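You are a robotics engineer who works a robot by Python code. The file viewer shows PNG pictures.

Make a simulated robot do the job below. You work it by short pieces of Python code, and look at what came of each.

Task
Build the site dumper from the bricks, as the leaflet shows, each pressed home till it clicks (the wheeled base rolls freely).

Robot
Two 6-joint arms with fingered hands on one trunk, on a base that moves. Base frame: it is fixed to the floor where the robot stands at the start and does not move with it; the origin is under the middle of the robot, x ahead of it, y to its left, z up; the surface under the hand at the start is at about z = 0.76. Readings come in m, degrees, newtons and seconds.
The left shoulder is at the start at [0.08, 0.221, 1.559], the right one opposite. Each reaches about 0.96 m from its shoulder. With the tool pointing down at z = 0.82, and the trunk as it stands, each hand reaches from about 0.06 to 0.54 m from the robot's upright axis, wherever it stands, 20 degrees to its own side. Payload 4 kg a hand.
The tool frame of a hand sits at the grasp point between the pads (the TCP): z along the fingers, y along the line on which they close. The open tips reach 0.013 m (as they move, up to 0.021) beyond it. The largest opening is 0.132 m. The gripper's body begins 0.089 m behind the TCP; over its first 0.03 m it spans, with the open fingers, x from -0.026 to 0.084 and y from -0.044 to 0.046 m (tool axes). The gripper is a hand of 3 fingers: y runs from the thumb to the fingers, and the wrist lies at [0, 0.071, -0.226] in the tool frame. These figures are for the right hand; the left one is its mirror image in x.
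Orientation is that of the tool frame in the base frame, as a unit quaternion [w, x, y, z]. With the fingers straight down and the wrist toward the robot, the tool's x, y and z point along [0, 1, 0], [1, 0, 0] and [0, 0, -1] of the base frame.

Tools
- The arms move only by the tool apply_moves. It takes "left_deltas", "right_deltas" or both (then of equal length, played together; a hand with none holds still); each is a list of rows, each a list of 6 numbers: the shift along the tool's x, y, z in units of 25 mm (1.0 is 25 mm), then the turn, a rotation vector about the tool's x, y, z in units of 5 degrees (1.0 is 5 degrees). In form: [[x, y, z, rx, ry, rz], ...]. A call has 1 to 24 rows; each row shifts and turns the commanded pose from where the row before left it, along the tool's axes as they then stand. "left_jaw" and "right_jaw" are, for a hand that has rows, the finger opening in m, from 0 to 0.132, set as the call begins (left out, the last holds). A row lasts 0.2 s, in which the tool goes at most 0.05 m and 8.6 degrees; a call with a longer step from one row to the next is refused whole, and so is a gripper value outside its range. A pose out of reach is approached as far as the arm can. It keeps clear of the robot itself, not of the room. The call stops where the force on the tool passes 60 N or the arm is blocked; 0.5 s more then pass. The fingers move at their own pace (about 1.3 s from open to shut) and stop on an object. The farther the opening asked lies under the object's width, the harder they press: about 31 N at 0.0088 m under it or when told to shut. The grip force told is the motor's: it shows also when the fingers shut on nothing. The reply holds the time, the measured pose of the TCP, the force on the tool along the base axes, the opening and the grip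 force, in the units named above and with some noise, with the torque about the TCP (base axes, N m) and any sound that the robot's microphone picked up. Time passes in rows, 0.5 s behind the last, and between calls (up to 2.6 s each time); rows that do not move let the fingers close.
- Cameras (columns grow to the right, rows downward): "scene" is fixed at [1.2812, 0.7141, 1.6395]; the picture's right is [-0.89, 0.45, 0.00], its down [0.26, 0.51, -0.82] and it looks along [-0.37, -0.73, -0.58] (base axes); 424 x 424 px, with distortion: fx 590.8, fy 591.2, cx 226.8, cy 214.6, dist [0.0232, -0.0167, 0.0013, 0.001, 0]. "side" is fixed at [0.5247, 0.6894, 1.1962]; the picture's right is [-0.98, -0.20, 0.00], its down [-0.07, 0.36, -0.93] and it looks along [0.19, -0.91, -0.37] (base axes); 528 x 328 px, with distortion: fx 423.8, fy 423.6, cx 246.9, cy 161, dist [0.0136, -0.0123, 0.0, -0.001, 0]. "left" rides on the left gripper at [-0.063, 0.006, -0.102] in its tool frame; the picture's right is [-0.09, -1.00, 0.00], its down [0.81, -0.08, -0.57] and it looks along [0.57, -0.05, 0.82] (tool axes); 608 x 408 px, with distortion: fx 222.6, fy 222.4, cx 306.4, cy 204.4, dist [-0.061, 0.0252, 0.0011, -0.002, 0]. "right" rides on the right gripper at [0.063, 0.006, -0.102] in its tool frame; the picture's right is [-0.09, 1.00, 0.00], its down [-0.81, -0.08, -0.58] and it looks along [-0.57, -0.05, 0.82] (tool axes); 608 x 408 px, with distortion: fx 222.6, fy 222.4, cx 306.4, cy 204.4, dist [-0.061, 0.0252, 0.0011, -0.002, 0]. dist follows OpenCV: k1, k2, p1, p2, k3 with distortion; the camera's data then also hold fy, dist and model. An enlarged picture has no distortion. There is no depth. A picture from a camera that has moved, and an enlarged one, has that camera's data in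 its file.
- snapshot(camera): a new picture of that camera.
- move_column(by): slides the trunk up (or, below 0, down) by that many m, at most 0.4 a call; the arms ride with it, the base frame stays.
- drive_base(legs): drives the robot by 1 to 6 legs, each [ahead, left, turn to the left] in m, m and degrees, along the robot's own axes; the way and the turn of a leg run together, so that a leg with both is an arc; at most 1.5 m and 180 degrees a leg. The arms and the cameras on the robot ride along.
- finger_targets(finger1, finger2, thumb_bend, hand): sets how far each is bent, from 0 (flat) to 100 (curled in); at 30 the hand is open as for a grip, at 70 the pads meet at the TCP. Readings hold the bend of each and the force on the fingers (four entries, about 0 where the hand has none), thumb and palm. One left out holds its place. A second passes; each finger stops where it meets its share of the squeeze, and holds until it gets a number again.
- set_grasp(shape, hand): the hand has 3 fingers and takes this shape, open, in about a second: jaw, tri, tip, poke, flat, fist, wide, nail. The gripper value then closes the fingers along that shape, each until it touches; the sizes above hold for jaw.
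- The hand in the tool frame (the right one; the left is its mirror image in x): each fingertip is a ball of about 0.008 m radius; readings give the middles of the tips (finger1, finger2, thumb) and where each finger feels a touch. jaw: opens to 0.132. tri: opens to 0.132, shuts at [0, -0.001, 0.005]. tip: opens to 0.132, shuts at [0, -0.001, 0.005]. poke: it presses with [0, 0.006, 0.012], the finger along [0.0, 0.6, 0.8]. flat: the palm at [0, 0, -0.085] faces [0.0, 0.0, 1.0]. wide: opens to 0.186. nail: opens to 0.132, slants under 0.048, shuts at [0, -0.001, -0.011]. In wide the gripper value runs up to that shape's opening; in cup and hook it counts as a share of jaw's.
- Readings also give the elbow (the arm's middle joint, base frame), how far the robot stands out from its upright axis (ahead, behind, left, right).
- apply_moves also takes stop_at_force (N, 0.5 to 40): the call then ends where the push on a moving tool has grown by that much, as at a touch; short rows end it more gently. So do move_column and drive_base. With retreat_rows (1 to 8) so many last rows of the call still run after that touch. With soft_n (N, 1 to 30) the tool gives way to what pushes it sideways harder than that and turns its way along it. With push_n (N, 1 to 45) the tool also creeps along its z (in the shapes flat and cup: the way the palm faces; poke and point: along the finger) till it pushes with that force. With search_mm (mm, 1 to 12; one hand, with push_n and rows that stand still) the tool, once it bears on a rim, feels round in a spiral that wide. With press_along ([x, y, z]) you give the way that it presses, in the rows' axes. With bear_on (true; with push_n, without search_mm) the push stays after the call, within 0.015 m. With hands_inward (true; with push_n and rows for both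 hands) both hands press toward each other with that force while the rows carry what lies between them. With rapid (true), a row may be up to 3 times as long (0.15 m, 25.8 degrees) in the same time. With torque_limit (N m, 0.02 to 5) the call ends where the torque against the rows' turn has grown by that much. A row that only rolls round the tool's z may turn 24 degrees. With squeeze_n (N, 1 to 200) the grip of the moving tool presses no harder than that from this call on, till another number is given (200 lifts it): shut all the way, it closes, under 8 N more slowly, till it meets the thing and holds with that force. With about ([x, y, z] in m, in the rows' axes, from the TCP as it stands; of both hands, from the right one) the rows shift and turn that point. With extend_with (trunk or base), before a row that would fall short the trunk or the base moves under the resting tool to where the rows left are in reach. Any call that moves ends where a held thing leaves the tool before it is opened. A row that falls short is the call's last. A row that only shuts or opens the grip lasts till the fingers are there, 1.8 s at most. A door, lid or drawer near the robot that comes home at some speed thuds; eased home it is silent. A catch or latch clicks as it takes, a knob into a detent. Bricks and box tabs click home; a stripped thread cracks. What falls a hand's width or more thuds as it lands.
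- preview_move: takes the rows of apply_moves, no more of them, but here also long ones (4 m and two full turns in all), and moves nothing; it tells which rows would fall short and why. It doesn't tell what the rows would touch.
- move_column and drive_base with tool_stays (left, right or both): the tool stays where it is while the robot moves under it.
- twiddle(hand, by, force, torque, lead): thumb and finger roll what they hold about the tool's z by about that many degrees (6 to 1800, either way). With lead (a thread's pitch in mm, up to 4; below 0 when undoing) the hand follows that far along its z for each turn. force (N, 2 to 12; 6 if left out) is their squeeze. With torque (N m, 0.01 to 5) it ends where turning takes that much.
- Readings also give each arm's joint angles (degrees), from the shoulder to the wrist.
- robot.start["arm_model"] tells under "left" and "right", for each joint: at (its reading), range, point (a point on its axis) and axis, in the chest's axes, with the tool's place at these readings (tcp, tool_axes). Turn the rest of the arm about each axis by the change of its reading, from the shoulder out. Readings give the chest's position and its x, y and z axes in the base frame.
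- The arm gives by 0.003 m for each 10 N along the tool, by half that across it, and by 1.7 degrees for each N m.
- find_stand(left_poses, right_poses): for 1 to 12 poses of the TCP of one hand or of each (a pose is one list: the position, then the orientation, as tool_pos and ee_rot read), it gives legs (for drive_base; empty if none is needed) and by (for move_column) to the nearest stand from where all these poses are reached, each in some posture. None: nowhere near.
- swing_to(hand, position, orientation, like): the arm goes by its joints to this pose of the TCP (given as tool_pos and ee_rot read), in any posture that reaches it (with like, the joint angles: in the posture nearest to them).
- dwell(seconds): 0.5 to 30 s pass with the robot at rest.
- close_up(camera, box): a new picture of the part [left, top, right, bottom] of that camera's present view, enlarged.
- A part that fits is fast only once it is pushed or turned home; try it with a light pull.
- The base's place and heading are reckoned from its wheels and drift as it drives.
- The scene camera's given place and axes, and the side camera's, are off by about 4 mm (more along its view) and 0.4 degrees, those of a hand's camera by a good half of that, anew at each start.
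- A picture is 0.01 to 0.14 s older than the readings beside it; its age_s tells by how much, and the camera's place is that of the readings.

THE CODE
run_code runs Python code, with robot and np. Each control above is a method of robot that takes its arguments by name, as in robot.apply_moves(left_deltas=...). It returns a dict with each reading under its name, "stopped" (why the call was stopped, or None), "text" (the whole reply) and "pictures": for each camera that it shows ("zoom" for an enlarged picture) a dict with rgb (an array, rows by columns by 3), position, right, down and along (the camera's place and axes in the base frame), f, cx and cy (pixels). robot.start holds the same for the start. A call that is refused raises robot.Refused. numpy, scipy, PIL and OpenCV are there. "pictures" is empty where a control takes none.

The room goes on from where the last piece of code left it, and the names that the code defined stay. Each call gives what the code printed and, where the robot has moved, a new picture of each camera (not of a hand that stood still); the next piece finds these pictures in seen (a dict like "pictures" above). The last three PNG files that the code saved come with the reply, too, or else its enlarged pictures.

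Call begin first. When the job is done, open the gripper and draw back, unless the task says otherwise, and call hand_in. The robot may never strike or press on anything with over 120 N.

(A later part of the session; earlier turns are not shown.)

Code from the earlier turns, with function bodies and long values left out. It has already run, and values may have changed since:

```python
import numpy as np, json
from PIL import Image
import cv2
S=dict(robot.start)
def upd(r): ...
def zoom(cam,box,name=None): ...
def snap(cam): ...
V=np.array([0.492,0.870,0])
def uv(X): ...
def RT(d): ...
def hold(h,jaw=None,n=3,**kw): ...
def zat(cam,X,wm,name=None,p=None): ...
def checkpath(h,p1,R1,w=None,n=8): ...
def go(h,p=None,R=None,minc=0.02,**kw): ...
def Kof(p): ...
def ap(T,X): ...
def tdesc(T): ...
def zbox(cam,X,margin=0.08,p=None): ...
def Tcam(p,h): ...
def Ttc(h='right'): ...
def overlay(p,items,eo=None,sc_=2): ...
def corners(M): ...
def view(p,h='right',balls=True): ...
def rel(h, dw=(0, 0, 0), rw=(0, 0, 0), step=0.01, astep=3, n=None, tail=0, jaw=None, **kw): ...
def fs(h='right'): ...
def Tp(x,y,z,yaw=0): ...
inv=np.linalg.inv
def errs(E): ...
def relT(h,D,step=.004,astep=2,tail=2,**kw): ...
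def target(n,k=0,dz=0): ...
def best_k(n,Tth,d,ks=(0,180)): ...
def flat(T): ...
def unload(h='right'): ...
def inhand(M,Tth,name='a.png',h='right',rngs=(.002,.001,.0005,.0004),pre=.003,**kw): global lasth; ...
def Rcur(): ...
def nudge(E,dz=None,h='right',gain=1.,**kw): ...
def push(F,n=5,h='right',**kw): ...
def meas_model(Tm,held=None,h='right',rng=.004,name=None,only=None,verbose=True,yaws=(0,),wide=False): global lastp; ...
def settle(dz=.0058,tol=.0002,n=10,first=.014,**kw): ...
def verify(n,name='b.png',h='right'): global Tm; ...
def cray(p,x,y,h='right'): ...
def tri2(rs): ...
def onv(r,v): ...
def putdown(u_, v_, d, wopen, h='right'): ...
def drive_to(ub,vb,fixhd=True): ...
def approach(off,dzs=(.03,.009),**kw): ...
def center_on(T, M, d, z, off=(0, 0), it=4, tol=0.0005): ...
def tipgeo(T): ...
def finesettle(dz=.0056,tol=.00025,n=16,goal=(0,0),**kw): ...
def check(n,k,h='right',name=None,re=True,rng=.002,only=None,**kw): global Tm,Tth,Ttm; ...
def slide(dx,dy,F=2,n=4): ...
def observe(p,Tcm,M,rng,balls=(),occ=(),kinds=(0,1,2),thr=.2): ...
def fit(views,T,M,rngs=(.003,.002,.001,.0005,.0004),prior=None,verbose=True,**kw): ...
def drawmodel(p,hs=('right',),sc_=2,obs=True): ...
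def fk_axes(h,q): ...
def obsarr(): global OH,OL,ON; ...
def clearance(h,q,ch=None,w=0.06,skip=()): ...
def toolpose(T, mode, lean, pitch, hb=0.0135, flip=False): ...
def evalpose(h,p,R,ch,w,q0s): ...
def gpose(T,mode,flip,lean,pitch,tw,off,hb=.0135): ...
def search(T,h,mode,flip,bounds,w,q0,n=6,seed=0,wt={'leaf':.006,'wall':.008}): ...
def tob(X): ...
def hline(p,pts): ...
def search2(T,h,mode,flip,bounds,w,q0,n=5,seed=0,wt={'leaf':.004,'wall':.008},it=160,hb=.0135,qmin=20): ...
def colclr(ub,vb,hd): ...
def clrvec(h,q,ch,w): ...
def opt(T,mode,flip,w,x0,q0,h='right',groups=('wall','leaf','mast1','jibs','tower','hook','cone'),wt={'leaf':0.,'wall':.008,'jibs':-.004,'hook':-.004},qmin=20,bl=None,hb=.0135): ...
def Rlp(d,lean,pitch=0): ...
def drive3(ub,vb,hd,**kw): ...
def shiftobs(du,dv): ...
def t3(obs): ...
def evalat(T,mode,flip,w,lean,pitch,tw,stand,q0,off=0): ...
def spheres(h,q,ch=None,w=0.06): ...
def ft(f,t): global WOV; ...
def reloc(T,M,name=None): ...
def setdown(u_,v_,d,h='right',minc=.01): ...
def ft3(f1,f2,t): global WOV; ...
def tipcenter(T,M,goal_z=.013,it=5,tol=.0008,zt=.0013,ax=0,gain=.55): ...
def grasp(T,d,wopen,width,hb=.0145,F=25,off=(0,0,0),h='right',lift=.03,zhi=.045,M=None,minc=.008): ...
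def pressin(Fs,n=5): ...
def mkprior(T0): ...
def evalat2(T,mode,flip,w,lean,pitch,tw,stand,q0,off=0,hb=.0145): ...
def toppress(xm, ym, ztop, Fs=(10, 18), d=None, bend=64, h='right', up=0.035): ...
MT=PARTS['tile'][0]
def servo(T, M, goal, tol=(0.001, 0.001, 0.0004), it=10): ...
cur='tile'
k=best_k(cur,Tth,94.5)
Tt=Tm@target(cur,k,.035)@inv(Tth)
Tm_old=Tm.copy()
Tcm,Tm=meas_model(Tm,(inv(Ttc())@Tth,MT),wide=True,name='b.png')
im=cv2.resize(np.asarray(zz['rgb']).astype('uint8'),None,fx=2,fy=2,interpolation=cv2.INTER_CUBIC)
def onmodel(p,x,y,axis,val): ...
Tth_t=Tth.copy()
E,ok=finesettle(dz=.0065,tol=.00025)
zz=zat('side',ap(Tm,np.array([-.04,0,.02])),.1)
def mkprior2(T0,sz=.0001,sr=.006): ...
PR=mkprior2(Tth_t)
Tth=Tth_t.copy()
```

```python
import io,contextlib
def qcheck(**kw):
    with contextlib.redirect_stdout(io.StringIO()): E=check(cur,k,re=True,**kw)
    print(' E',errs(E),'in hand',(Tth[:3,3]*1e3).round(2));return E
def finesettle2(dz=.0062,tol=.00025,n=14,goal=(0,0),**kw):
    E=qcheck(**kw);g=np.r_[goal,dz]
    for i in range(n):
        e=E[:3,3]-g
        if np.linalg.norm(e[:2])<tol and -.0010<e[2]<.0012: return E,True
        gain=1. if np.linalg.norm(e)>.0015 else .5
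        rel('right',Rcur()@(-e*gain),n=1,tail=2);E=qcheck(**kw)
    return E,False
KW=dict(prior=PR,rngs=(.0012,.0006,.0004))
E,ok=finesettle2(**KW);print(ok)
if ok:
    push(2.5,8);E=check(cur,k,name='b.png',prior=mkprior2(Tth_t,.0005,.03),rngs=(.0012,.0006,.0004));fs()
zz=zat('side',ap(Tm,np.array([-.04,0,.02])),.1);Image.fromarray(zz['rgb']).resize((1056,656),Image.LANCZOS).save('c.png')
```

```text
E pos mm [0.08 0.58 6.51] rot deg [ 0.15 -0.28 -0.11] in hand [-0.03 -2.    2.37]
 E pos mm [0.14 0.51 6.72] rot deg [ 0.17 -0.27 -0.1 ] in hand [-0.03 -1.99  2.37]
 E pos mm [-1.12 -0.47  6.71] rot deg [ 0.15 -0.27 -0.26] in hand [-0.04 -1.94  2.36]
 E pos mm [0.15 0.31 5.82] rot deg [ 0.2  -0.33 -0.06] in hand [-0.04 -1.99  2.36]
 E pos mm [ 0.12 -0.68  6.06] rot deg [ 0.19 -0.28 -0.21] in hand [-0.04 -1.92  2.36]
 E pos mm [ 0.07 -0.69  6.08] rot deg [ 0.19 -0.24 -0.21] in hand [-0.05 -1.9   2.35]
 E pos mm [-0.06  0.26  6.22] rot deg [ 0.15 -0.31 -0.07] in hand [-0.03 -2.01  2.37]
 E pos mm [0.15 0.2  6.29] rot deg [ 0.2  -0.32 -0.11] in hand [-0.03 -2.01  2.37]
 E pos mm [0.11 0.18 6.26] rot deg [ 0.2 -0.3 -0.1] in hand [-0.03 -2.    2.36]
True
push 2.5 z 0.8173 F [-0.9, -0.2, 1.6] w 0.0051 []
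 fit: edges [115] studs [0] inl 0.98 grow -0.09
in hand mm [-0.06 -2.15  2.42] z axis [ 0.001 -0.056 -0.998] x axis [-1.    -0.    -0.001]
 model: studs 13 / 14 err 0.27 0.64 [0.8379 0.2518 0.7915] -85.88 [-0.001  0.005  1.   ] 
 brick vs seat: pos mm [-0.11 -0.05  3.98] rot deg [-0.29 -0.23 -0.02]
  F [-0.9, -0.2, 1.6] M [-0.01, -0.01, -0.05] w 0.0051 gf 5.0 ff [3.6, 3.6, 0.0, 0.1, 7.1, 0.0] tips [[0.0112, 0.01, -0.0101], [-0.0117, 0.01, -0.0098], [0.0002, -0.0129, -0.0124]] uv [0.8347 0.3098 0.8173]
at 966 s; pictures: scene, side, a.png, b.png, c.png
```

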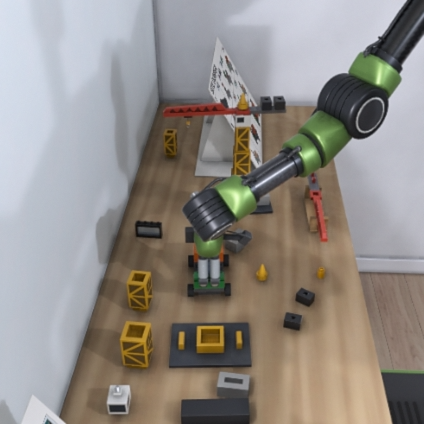

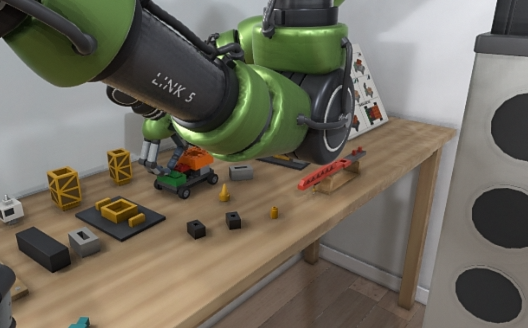

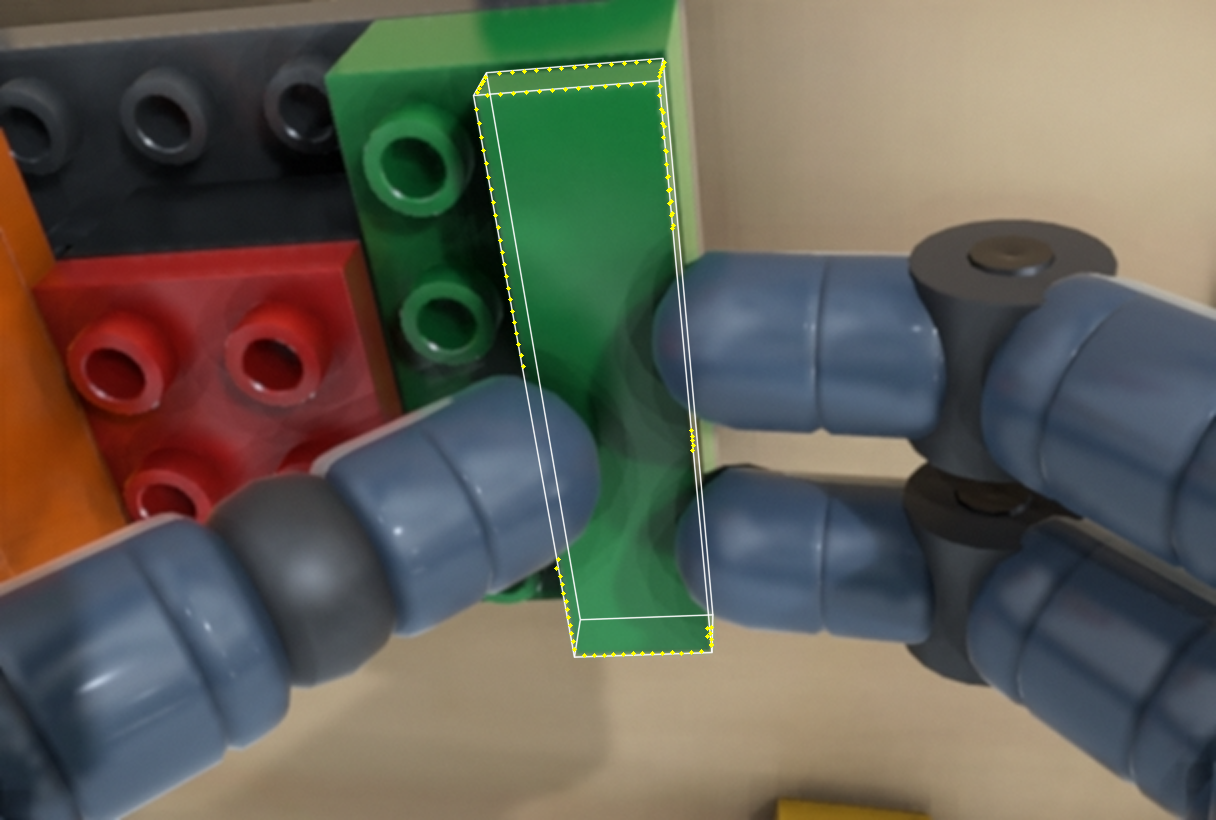

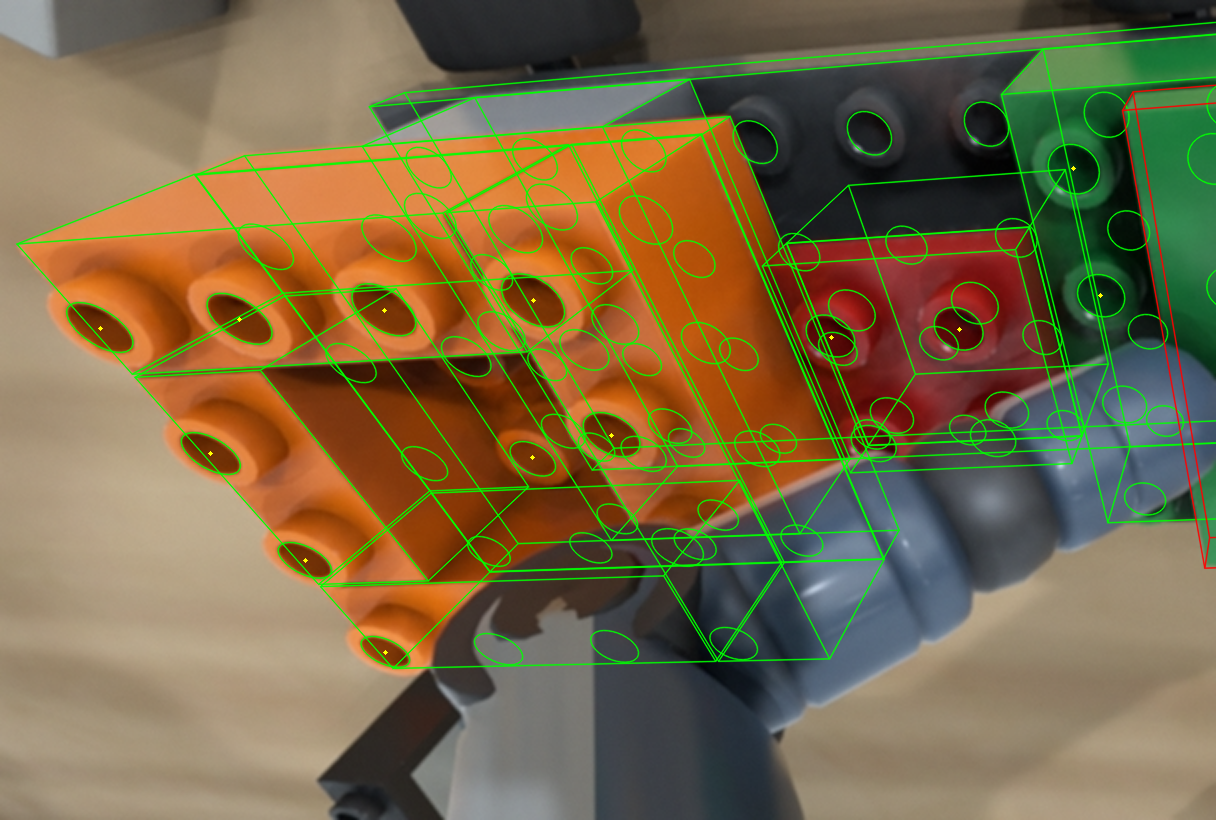

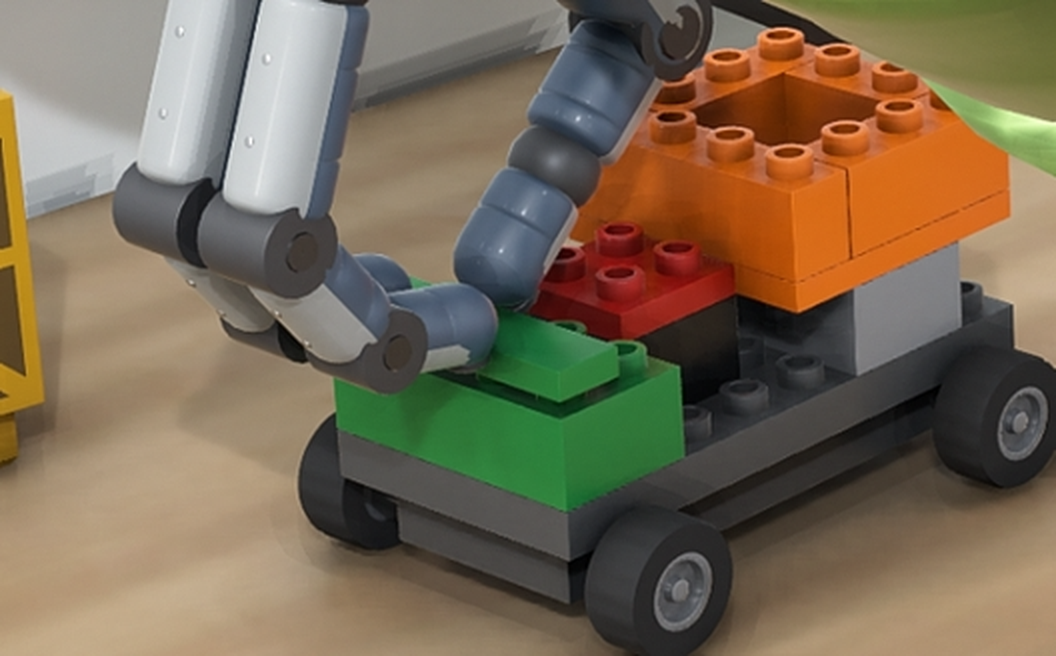

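```python
z=zat('scene',ap(Tm,np.array([-.056,0,.022])),.09);im=cv2.resize(np.asarray(z['rgb']).astype('uint8'),None,fx=3,fy=3,interpolation=cv2.INTER_CUBIC)[400:900,200:1100];Image.fromarray(im).save('a.png')
z=zat('right',ap(Tm,np.array([-.052,-.030,.02])),.04);Image.fromarray(z['rgb']).resize((1216,820),Image.LANCZOS).save('b.png')
```

```text
at 966 s; pictures: a.png, b.png
```

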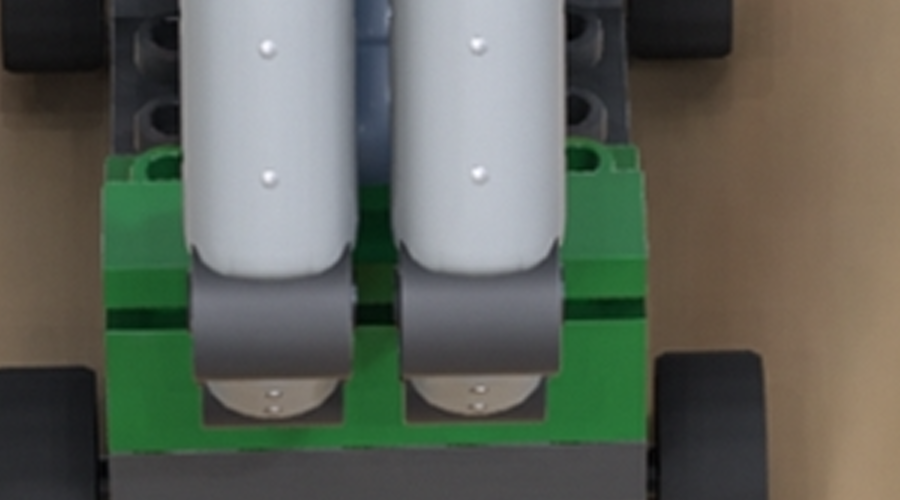

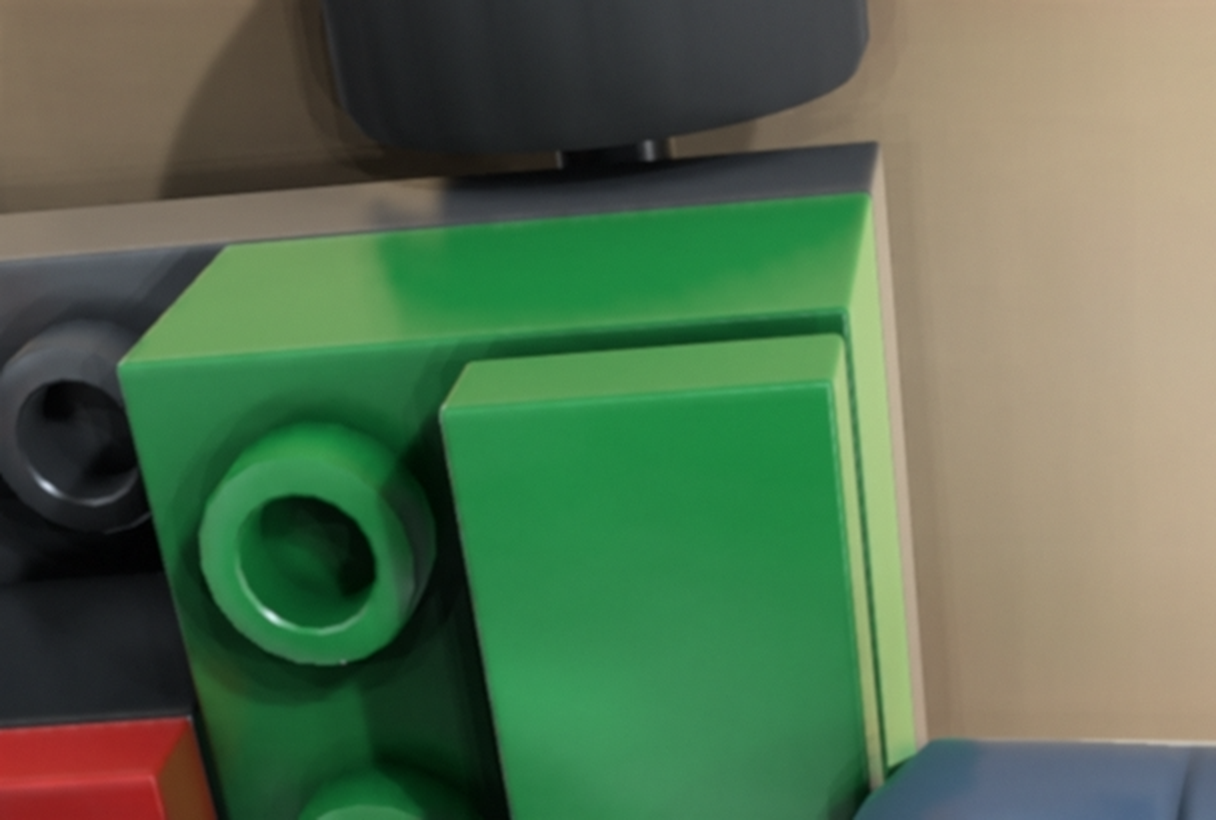

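```python
push(5,6);E=check(cur,k,prior=mkprior2(Tth,.0008,.03),rngs=(.0012,.0006,.0004));fs()
unload();hold('right',.022,5);print(S['right_contact_force']);rel('right',[0,0,.03],step=.005,tail=1)
upd(robot.set_grasp(shape='jaw',hand='right'));hold('right',.10,4,squeeze_n=200)
Tcm,Tm=meas_model(Tm,None,wide=True,name='b.png')
Tq=Tm@target('tile',k,.0033);p=zbox('right',ap(Tq,corners(MT)),.2);vw=view(p);Tq,eos=fit([vw],Tq,MT,rngs=(.0012,.0006,.0004));print('tile vs seat',errs(inv(Tm@target('tile',k))@Tq))
Image.fromarray(overlay(p,[(vw[1]@Tq,MT,(255,255,255))],eos[0])).save('a.png')
zz=zat('side',ap(Tm,np.array([-.04,0,.02])),.1);Image.fromarray(zz['rgb']).resize((1056,656),Image.LANCZOS).save('c.png')
```

```text
push 5 z 0.8168 F [-0.9, -0.3, 6.1] w 0.0048 []
 fit: edges [113] studs [0] inl 0.97 grow -0.10
in hand mm [-0.07 -2.37  2.29] z axis [-0.    -0.056 -0.998] x axis [-1.  0.  0.]
 model: studs 13 / 14 err 0.28 0.63 [0.8383 0.2525 0.7913] -85.99 [-0.     0.004  1.   ] 
 brick vs seat: pos mm [-0.04 -0.24  3.53] rot deg [-0.31 -0.23 -0.02]
  F [-0.9, -0.3, 6.1] M [0.0, 0.02, -0.06] w 0.0048 gf 4.8 ff [4.2, 4.1, 0.1, 0.1, 8.8, 0.1] tips [[0.0122, 0.0099, -0.0113], [-0.012, 0.0106, -0.0109], [0.0002, -0.0129, -0.0124]] uv [0.8348 0.3101 0.8168]
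[0.0, -1.1, -1.1]
 wide search: shift mm [-1.5 -1.5 -0. ] yaw 1.5 score 0.85 vs 0.76
 model: studs 3 / 19 err 0.0 0.0 [0.8378 0.2555 0.7917] -85.69 [-0.011 -0.003  1.   ] FEW STUDS!
code80:13: RuntimeWarning: Mean of empty slice.
  if verbose: print(' fit: edges',[len(e['X']) for e in eos],'studs',[len(e['SX']) for e in eos],'inl',(np.abs(r)<1.5).mean().round(2),'grow %.2f'%(g*1e3))
numpy/_core/_methods.py:144: RuntimeWarning: invalid value encountered in scalar divide
  ret = ret.dtype.type(ret / rcount)
 fit: edges [0] studs [0] inl nan grow 0.00
tile vs seat pos mm [ 0.  -0.   3.3] rot deg [-0. -0. -0.]
at 975 s; pictures: scene, right, side, b.png, a.png, c.png
```

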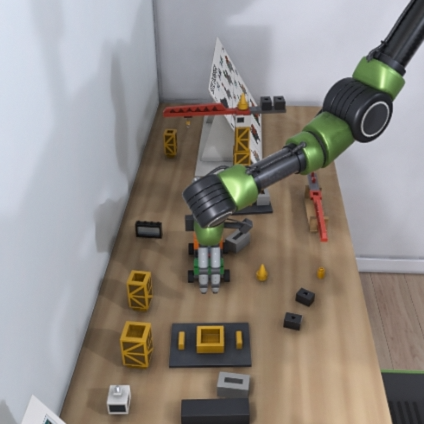

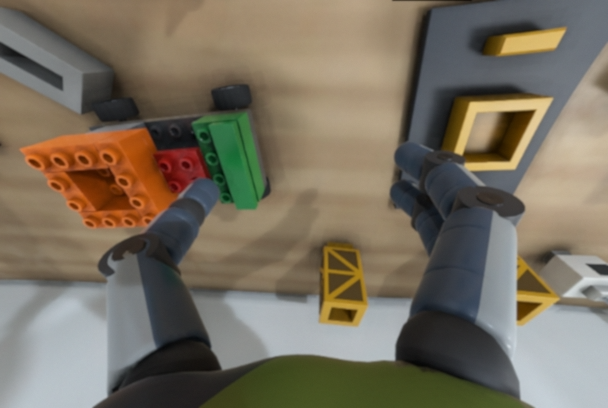

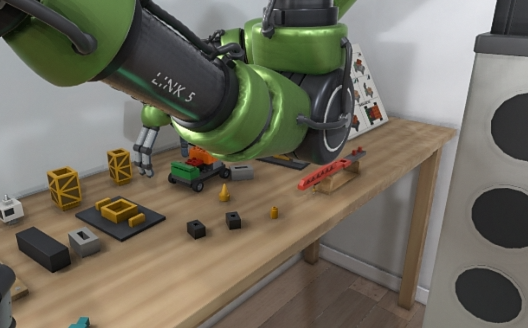

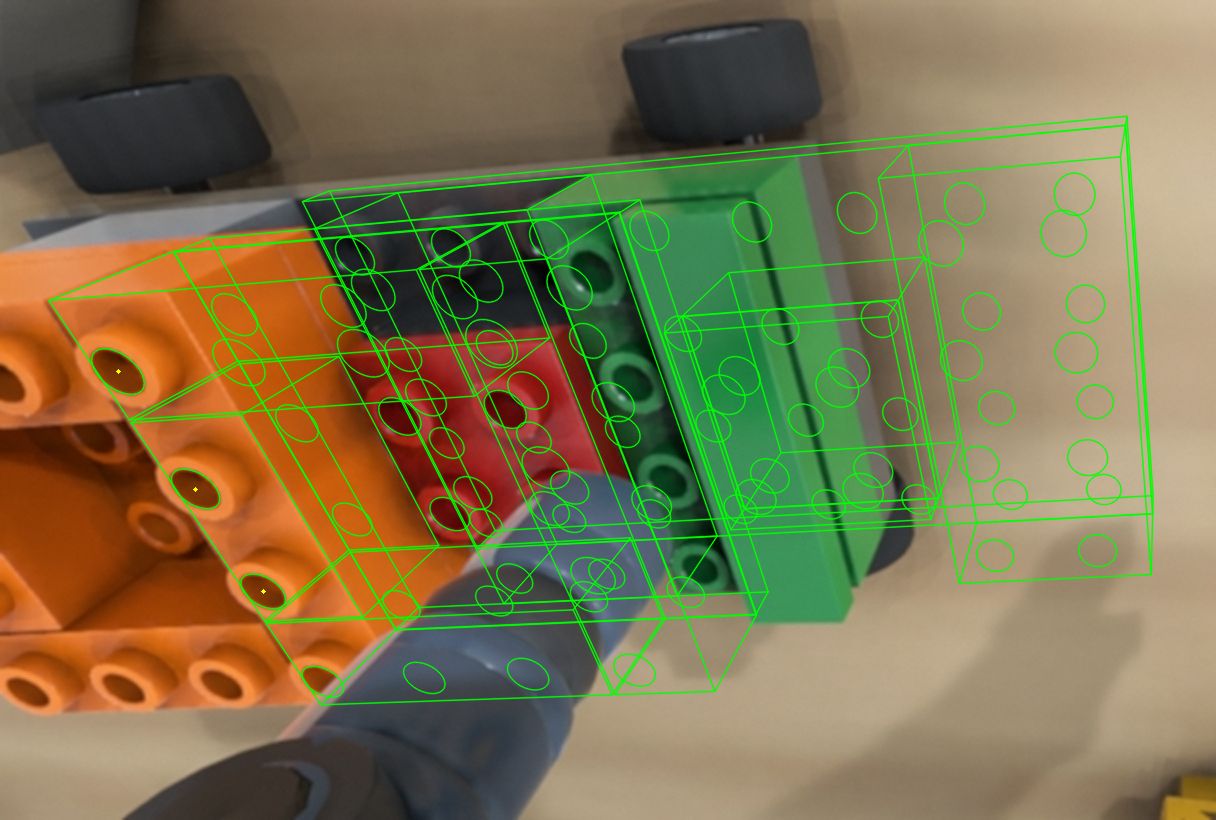

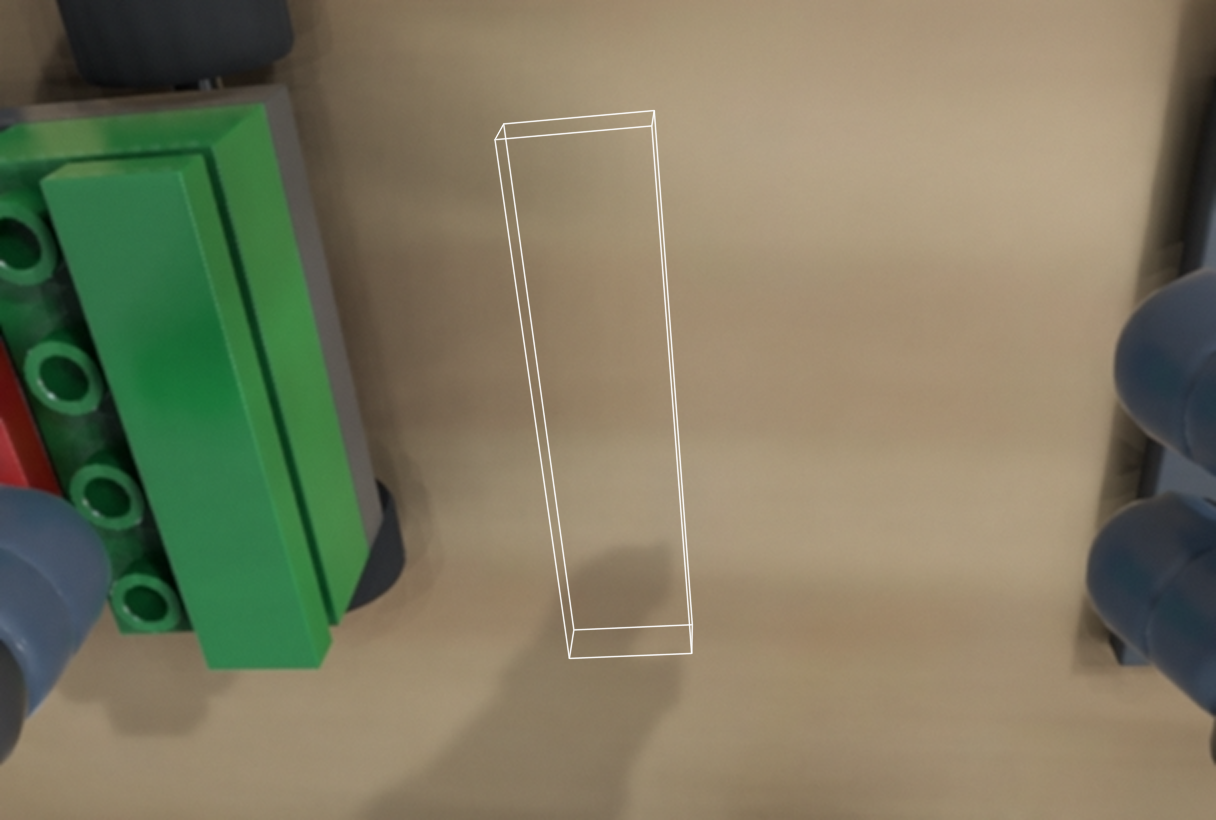

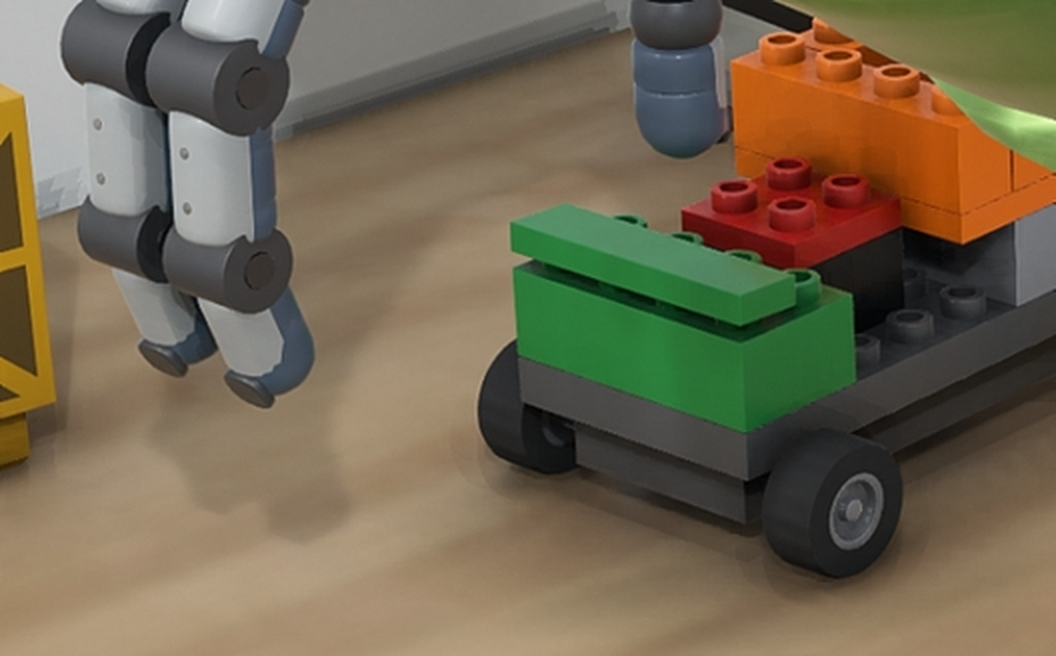

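```python
rel('right',[0,0,.04],step=.01)
Tm=flat(Tm)@Tp(48,0,0)
go('right',ap(Tm,np.array([-.005,0,.10])),RT(94),minc=.02);hold('right',None,2)
Tcm,Tm=meas_model(Tm,None,wide=True,name='b.png')
pA=snap('right');Image.fromarray(pA['rgb']).resize((1216,816),Image.LANCZOS).save('a.png')
z=zoom('scene',[175,205,275,305]);Image.fromarray(z['rgb']).resize((848,848),Image.LANCZOS).save('c.png')
```

```text
right t 977.5 p [ 0.8351 -0.2289  0.8909] z [ 0.002  0.002 -1.   ] yaw_y 64.71 F [0.4, 0.2, -1.1] w 0.0992 gf 0.1 stop None
 wide search: shift mm [ 2.5 -0.5  0. ] yaw 0 score 4.83 vs 2.88
 model: studs 21 / 28 err 0.2 0.67 [0.8406 0.2064 0.7921] -86.06 [0.002 0.002 1.   ] FEW STUDS!
at 978 s; pictures: scene, right, side, b.png, a.png, c.png
```

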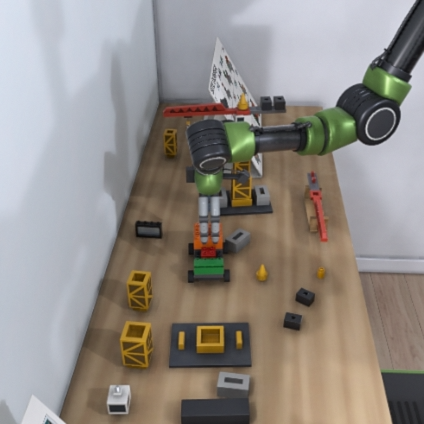

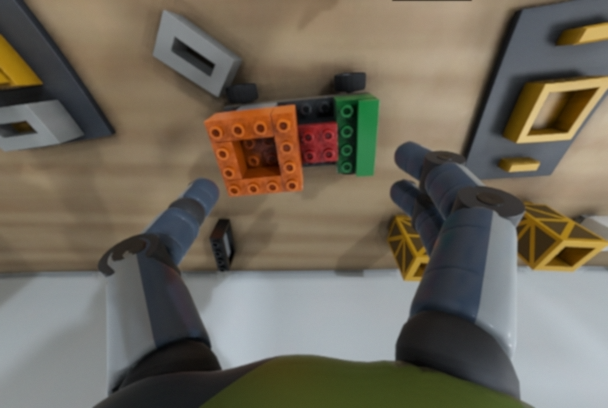

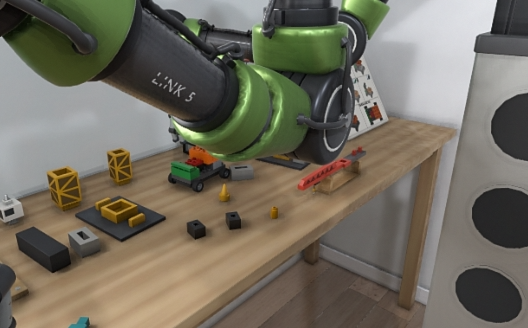

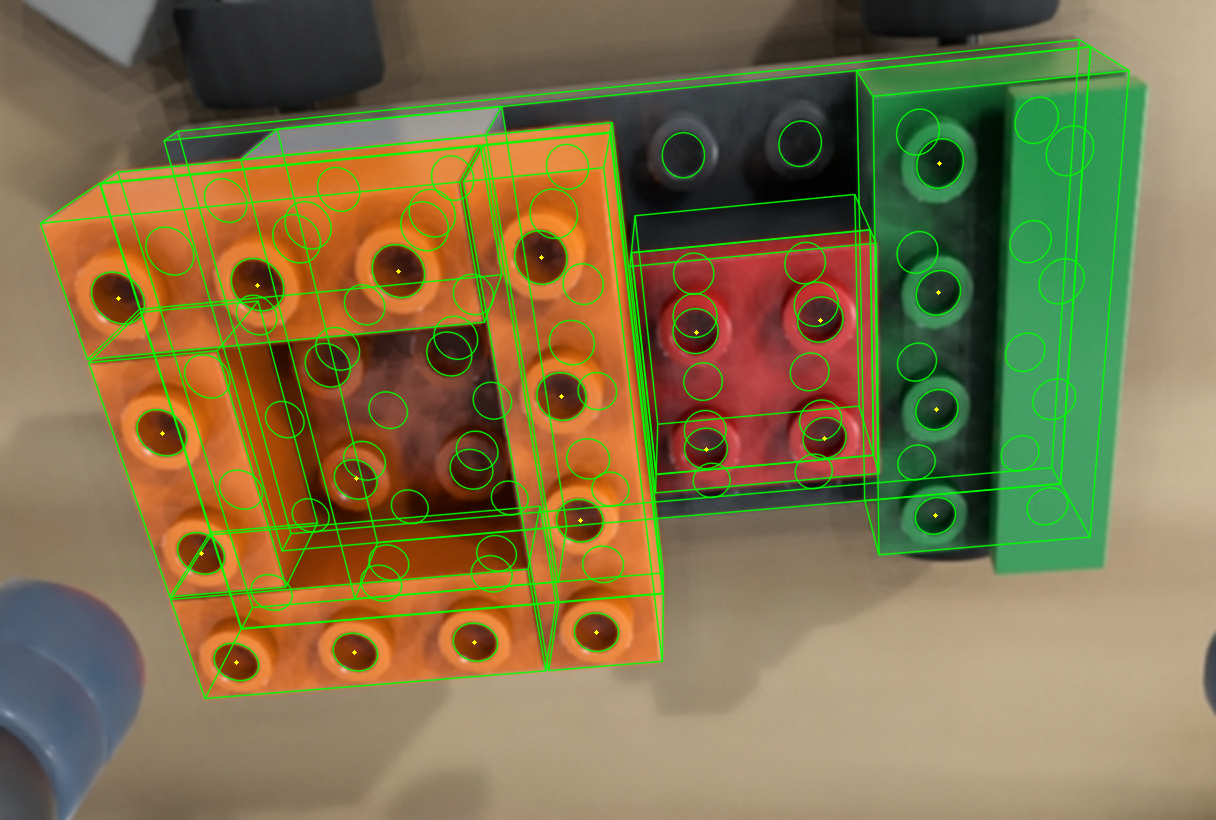

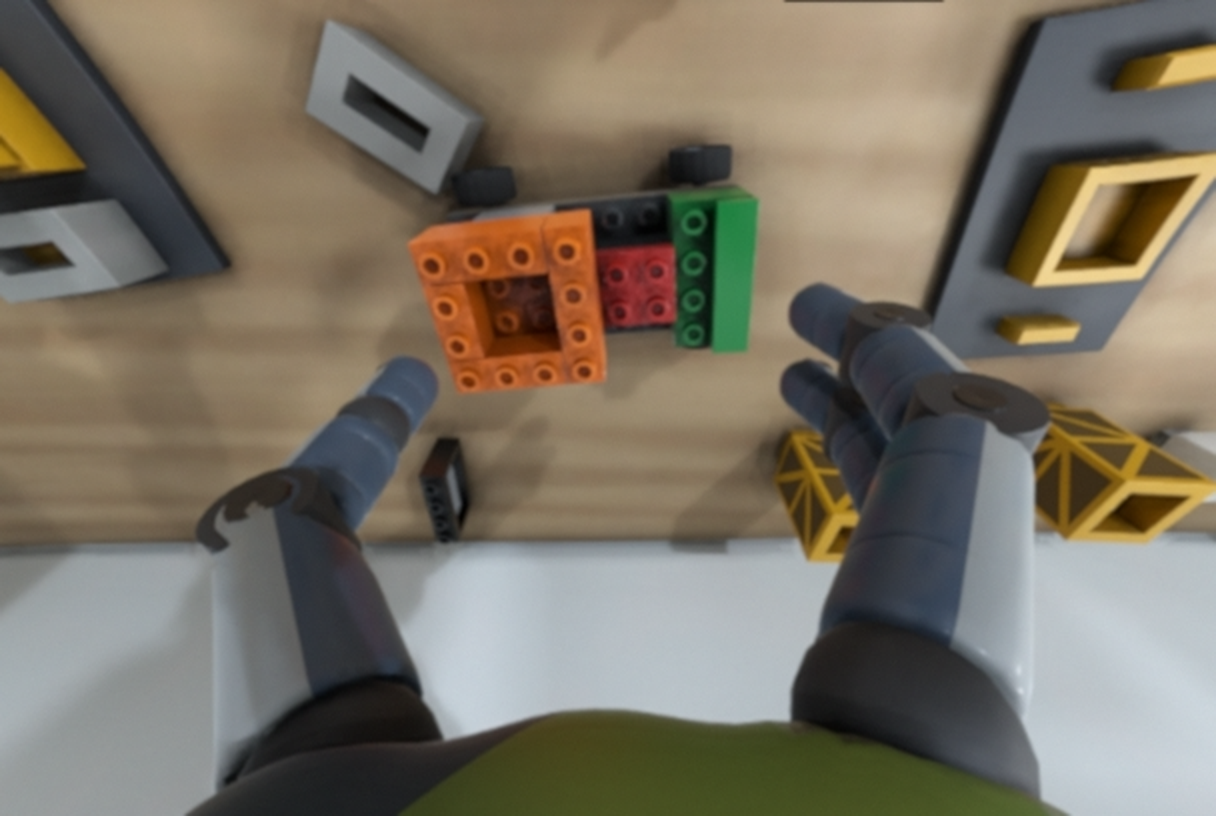

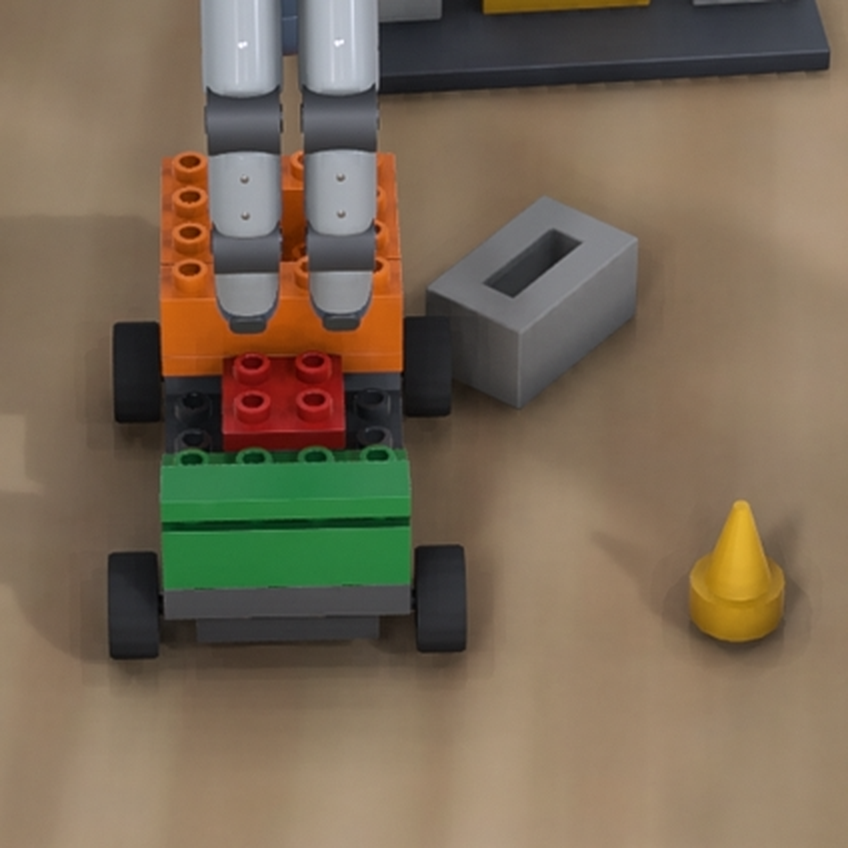

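```python
s0=robot.start['pictures']['scene']['rgb'].astype(np.float32);s1=np.mean([snap('scene')['rgb'].astype(np.float32) for i in range(3)],0)
def shift_at(x0,y0,x1,y1,a=None,b=None):
    a=s0 if a is None else a;b=s1 if b is None else b
    ga=cv2.resize(cv2.cvtColor(a,cv2.COLOR_RGB2GRAY),None,fx=4,fy=4,interpolation=cv2.INTER_CUBIC);gb=cv2.resize(cv2.cvtColor(b,cv2.COLOR_RGB2GRAY),None,fx=4,fy=4,interpolation=cv2.INTER_CUBIC)
    t=ga[y0*4:y1*4,x0*4:x1*4];w=gb[(y0-6)*4:(y1+6)*4,(x0-6)*4:(x1+6)*4];m=cv2.matchTemplate(w,t,cv2.TM_CCOEFF_NORMED);j=np.unravel_index(m.argmax(),m.shape)
    return (j[1]-24)/4,(j[0]-24)/4,round(float(m.max()),2)
print('grey block shift px (1 px = 2.4 mm)',shift_at(231,226,254,253))
hold('right',.022,8)
tp=np.array(S['right_fingertips']);print(tp)
cf=np.array([0,tp[:2,1].mean(),.005])
Rr=Rlp(tdesc(Tm)[1]+180,0,-6)
X=ap(flat(Tm),np.array([-.0555,0,.0393+.012]))
go('right',X+[0,0,.015]-Rr@cf,Rr,minc=.02,step=.01);hold('right',None,2)
def tipservo(goal,tol=.0007,it=6):
    global Tm
    for i in range(it):
        Tcm,Tm=meas_model(Tm,None,'right',.004,None,verbose=False);Ttm=Ttc()@Tcm
        tp=np.array(S['right_fingertips']);c=ap(inv(Ttm),np.array([0,tp[:2,1].mean(),tp[:2,2].mean()]));e=np.array(goal)-c;print(' fingers at',(c*1e3).round(1))
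        if np.abs(e[:2]).max()<tol and abs(e[2])<.0015: break
        rel('right',flat(Tm)[:3,:3]@e*(1 if np.linalg.norm(e)>.003 else .6),step=.005,tail=2)
    tipgeo(Ttm);return Ttm
Ttm=tipservo([-.0555,0,.0393+.005])
zz=zat('scene',ap(Tm,np.array([-.04,0,.03])),.1);Image.fromarray(zz['rgb']).resize((848,848),Image.LANCZOS).save('c.png')
```

```text
grey block shift px (1 px = 2.4 mm) (np.float64(0.25), np.float64(-0.25), 0.88)
[[ 0.0113  0.0195  0.0052]
 [-0.0119  0.018   0.0046]
 [ 0.0003 -0.0194  0.0041]]
right t 982.8 p [ 0.8548 -0.1999  0.8614] z [ 0.048  0.085 -0.995] yaw_y 64.2 F [-0.1, 0.9, 0.7] w 0.0233 gf 0.1 stop None
 fingers at [-58.8   1.2  66. ]
 fingers at [-54.8   0.   43.4]
 fingers at [-54.7   0.   43.7]
 fingers at [-55.3   0.8  43.8]
 fingers at [-55.2   0.8  44.3]
 fingers at [-55.5  -0.   44.9]
 tips in part frame [[-56.4, -11.3, 44.5], [-54.7, 11.9, 45.2], [-17.5, -0.5, 41.8]]
at 988 s; pictures: scene, right, side, c.png
```

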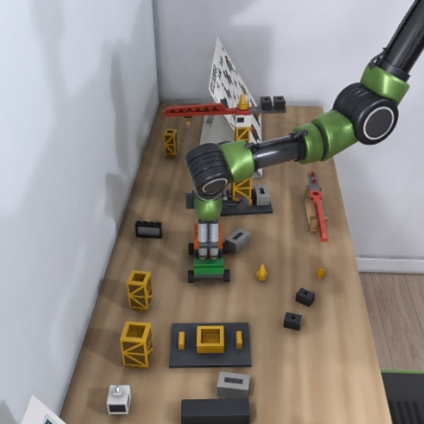

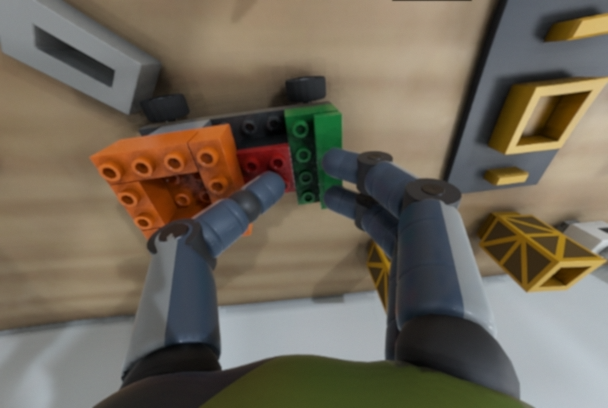

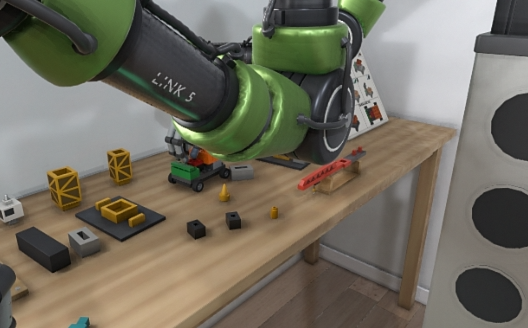

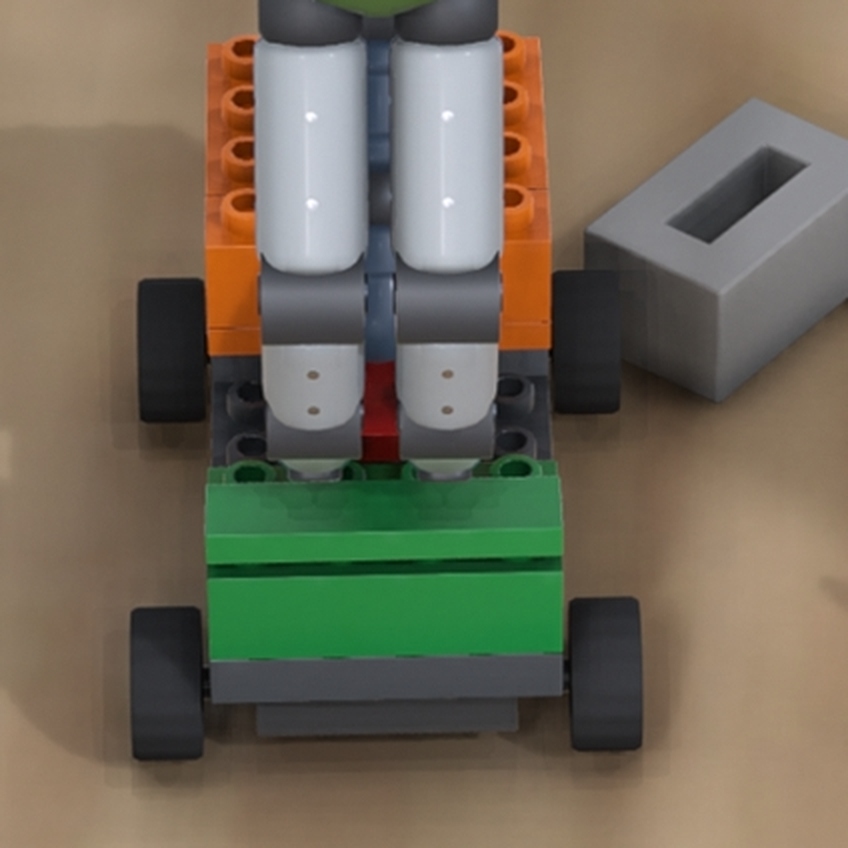

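```python
rel('right',[0,0,.008],step=.004);hold('right',.0155,5)
tp=np.array(S['right_fingertips']);cf=np.array([0,tp[:2,1].mean(),.005]);Rr=Rlp(tdesc(Tm)[1]+180,0,-1.5)
X=ap(flat(Tm),np.array([-.0555,0,.0393+.010]));go('right',X-Rr@cf,Rr,minc=.015,step=.005);hold('right',None,2)
Ttm=tipservo([-.0555,0,.0393+.004])
def mstate():
    global Tm
    Tcm,T=meas_model(Tm,None,'right',.004,None,verbose=False);Ttm=Ttc()@Tcm;Tm=T
    print('   dumper',tdesc(T),'ff',S['right_finger forces']);tipgeo(Ttm)
push(3,8);mstate()
push(7,5);mstate()
zz=zat('scene',ap(Tm,np.array([-.04,0,.03])),.1);Image.fromarray(zz['rgb']).resize((848,848),Image.LANCZOS).save('c.png')
zz=zat('side',ap(Tm,np.array([-.04,0,.02])),.1);Image.fromarray(zz['rgb']).resize((1056,656),Image.LANCZOS).save('b.png')
```

```text
right t 991.1 p [ 0.8517 -0.1974  0.8474] z [ 0.012  0.026 -1.   ] yaw_y 64.59 F [0.4, -0.5, 0.2] w 0.0151 gf 0.0 stop None
 fingers at [-55.1  -0.1  50.2]
 fingers at [-55.9  -0.2  42.9]
 tips in part frame [[-55.9, -12.5, 42.3], [-55.9, 11.5, 43.5], [-23.3, -0.8, 43.0]]
push 3 z 0.8367 F [-0.1, -0.2, 2.3] w 0.0163 []
   dumper (array([0.8421, 0.2076, 0.7922]), np.float64(-86.12), array([0.   , 0.004, 1.   ])) ff [0.1, 0.0, 0.0, 0.1, 2.1, 0.0]
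 tips in part frame [[-55.0, -12.6, 39.2], [-55.0, 11.3, 40.6], [-23.2, -0.1, 40.5]]
push 7 z 0.8369 F [-0.7, -0.4, 6.9] w 0.0161 []
   dumper (array([0.8422, 0.209 , 0.7924]), np.float64(-85.97), array([-0.002,  0.004,  1.   ])) ff [0.1, 0.1, 0.0, 0.0, 6.7, 0.0]
 tips in part frame [[-55.4, -12.5, 39.3], [-55.3, 11.4, 40.6], [-23.5, -0.7, 40.3]]
at 996 s; pictures: scene, right, side, c.png, b.png
```

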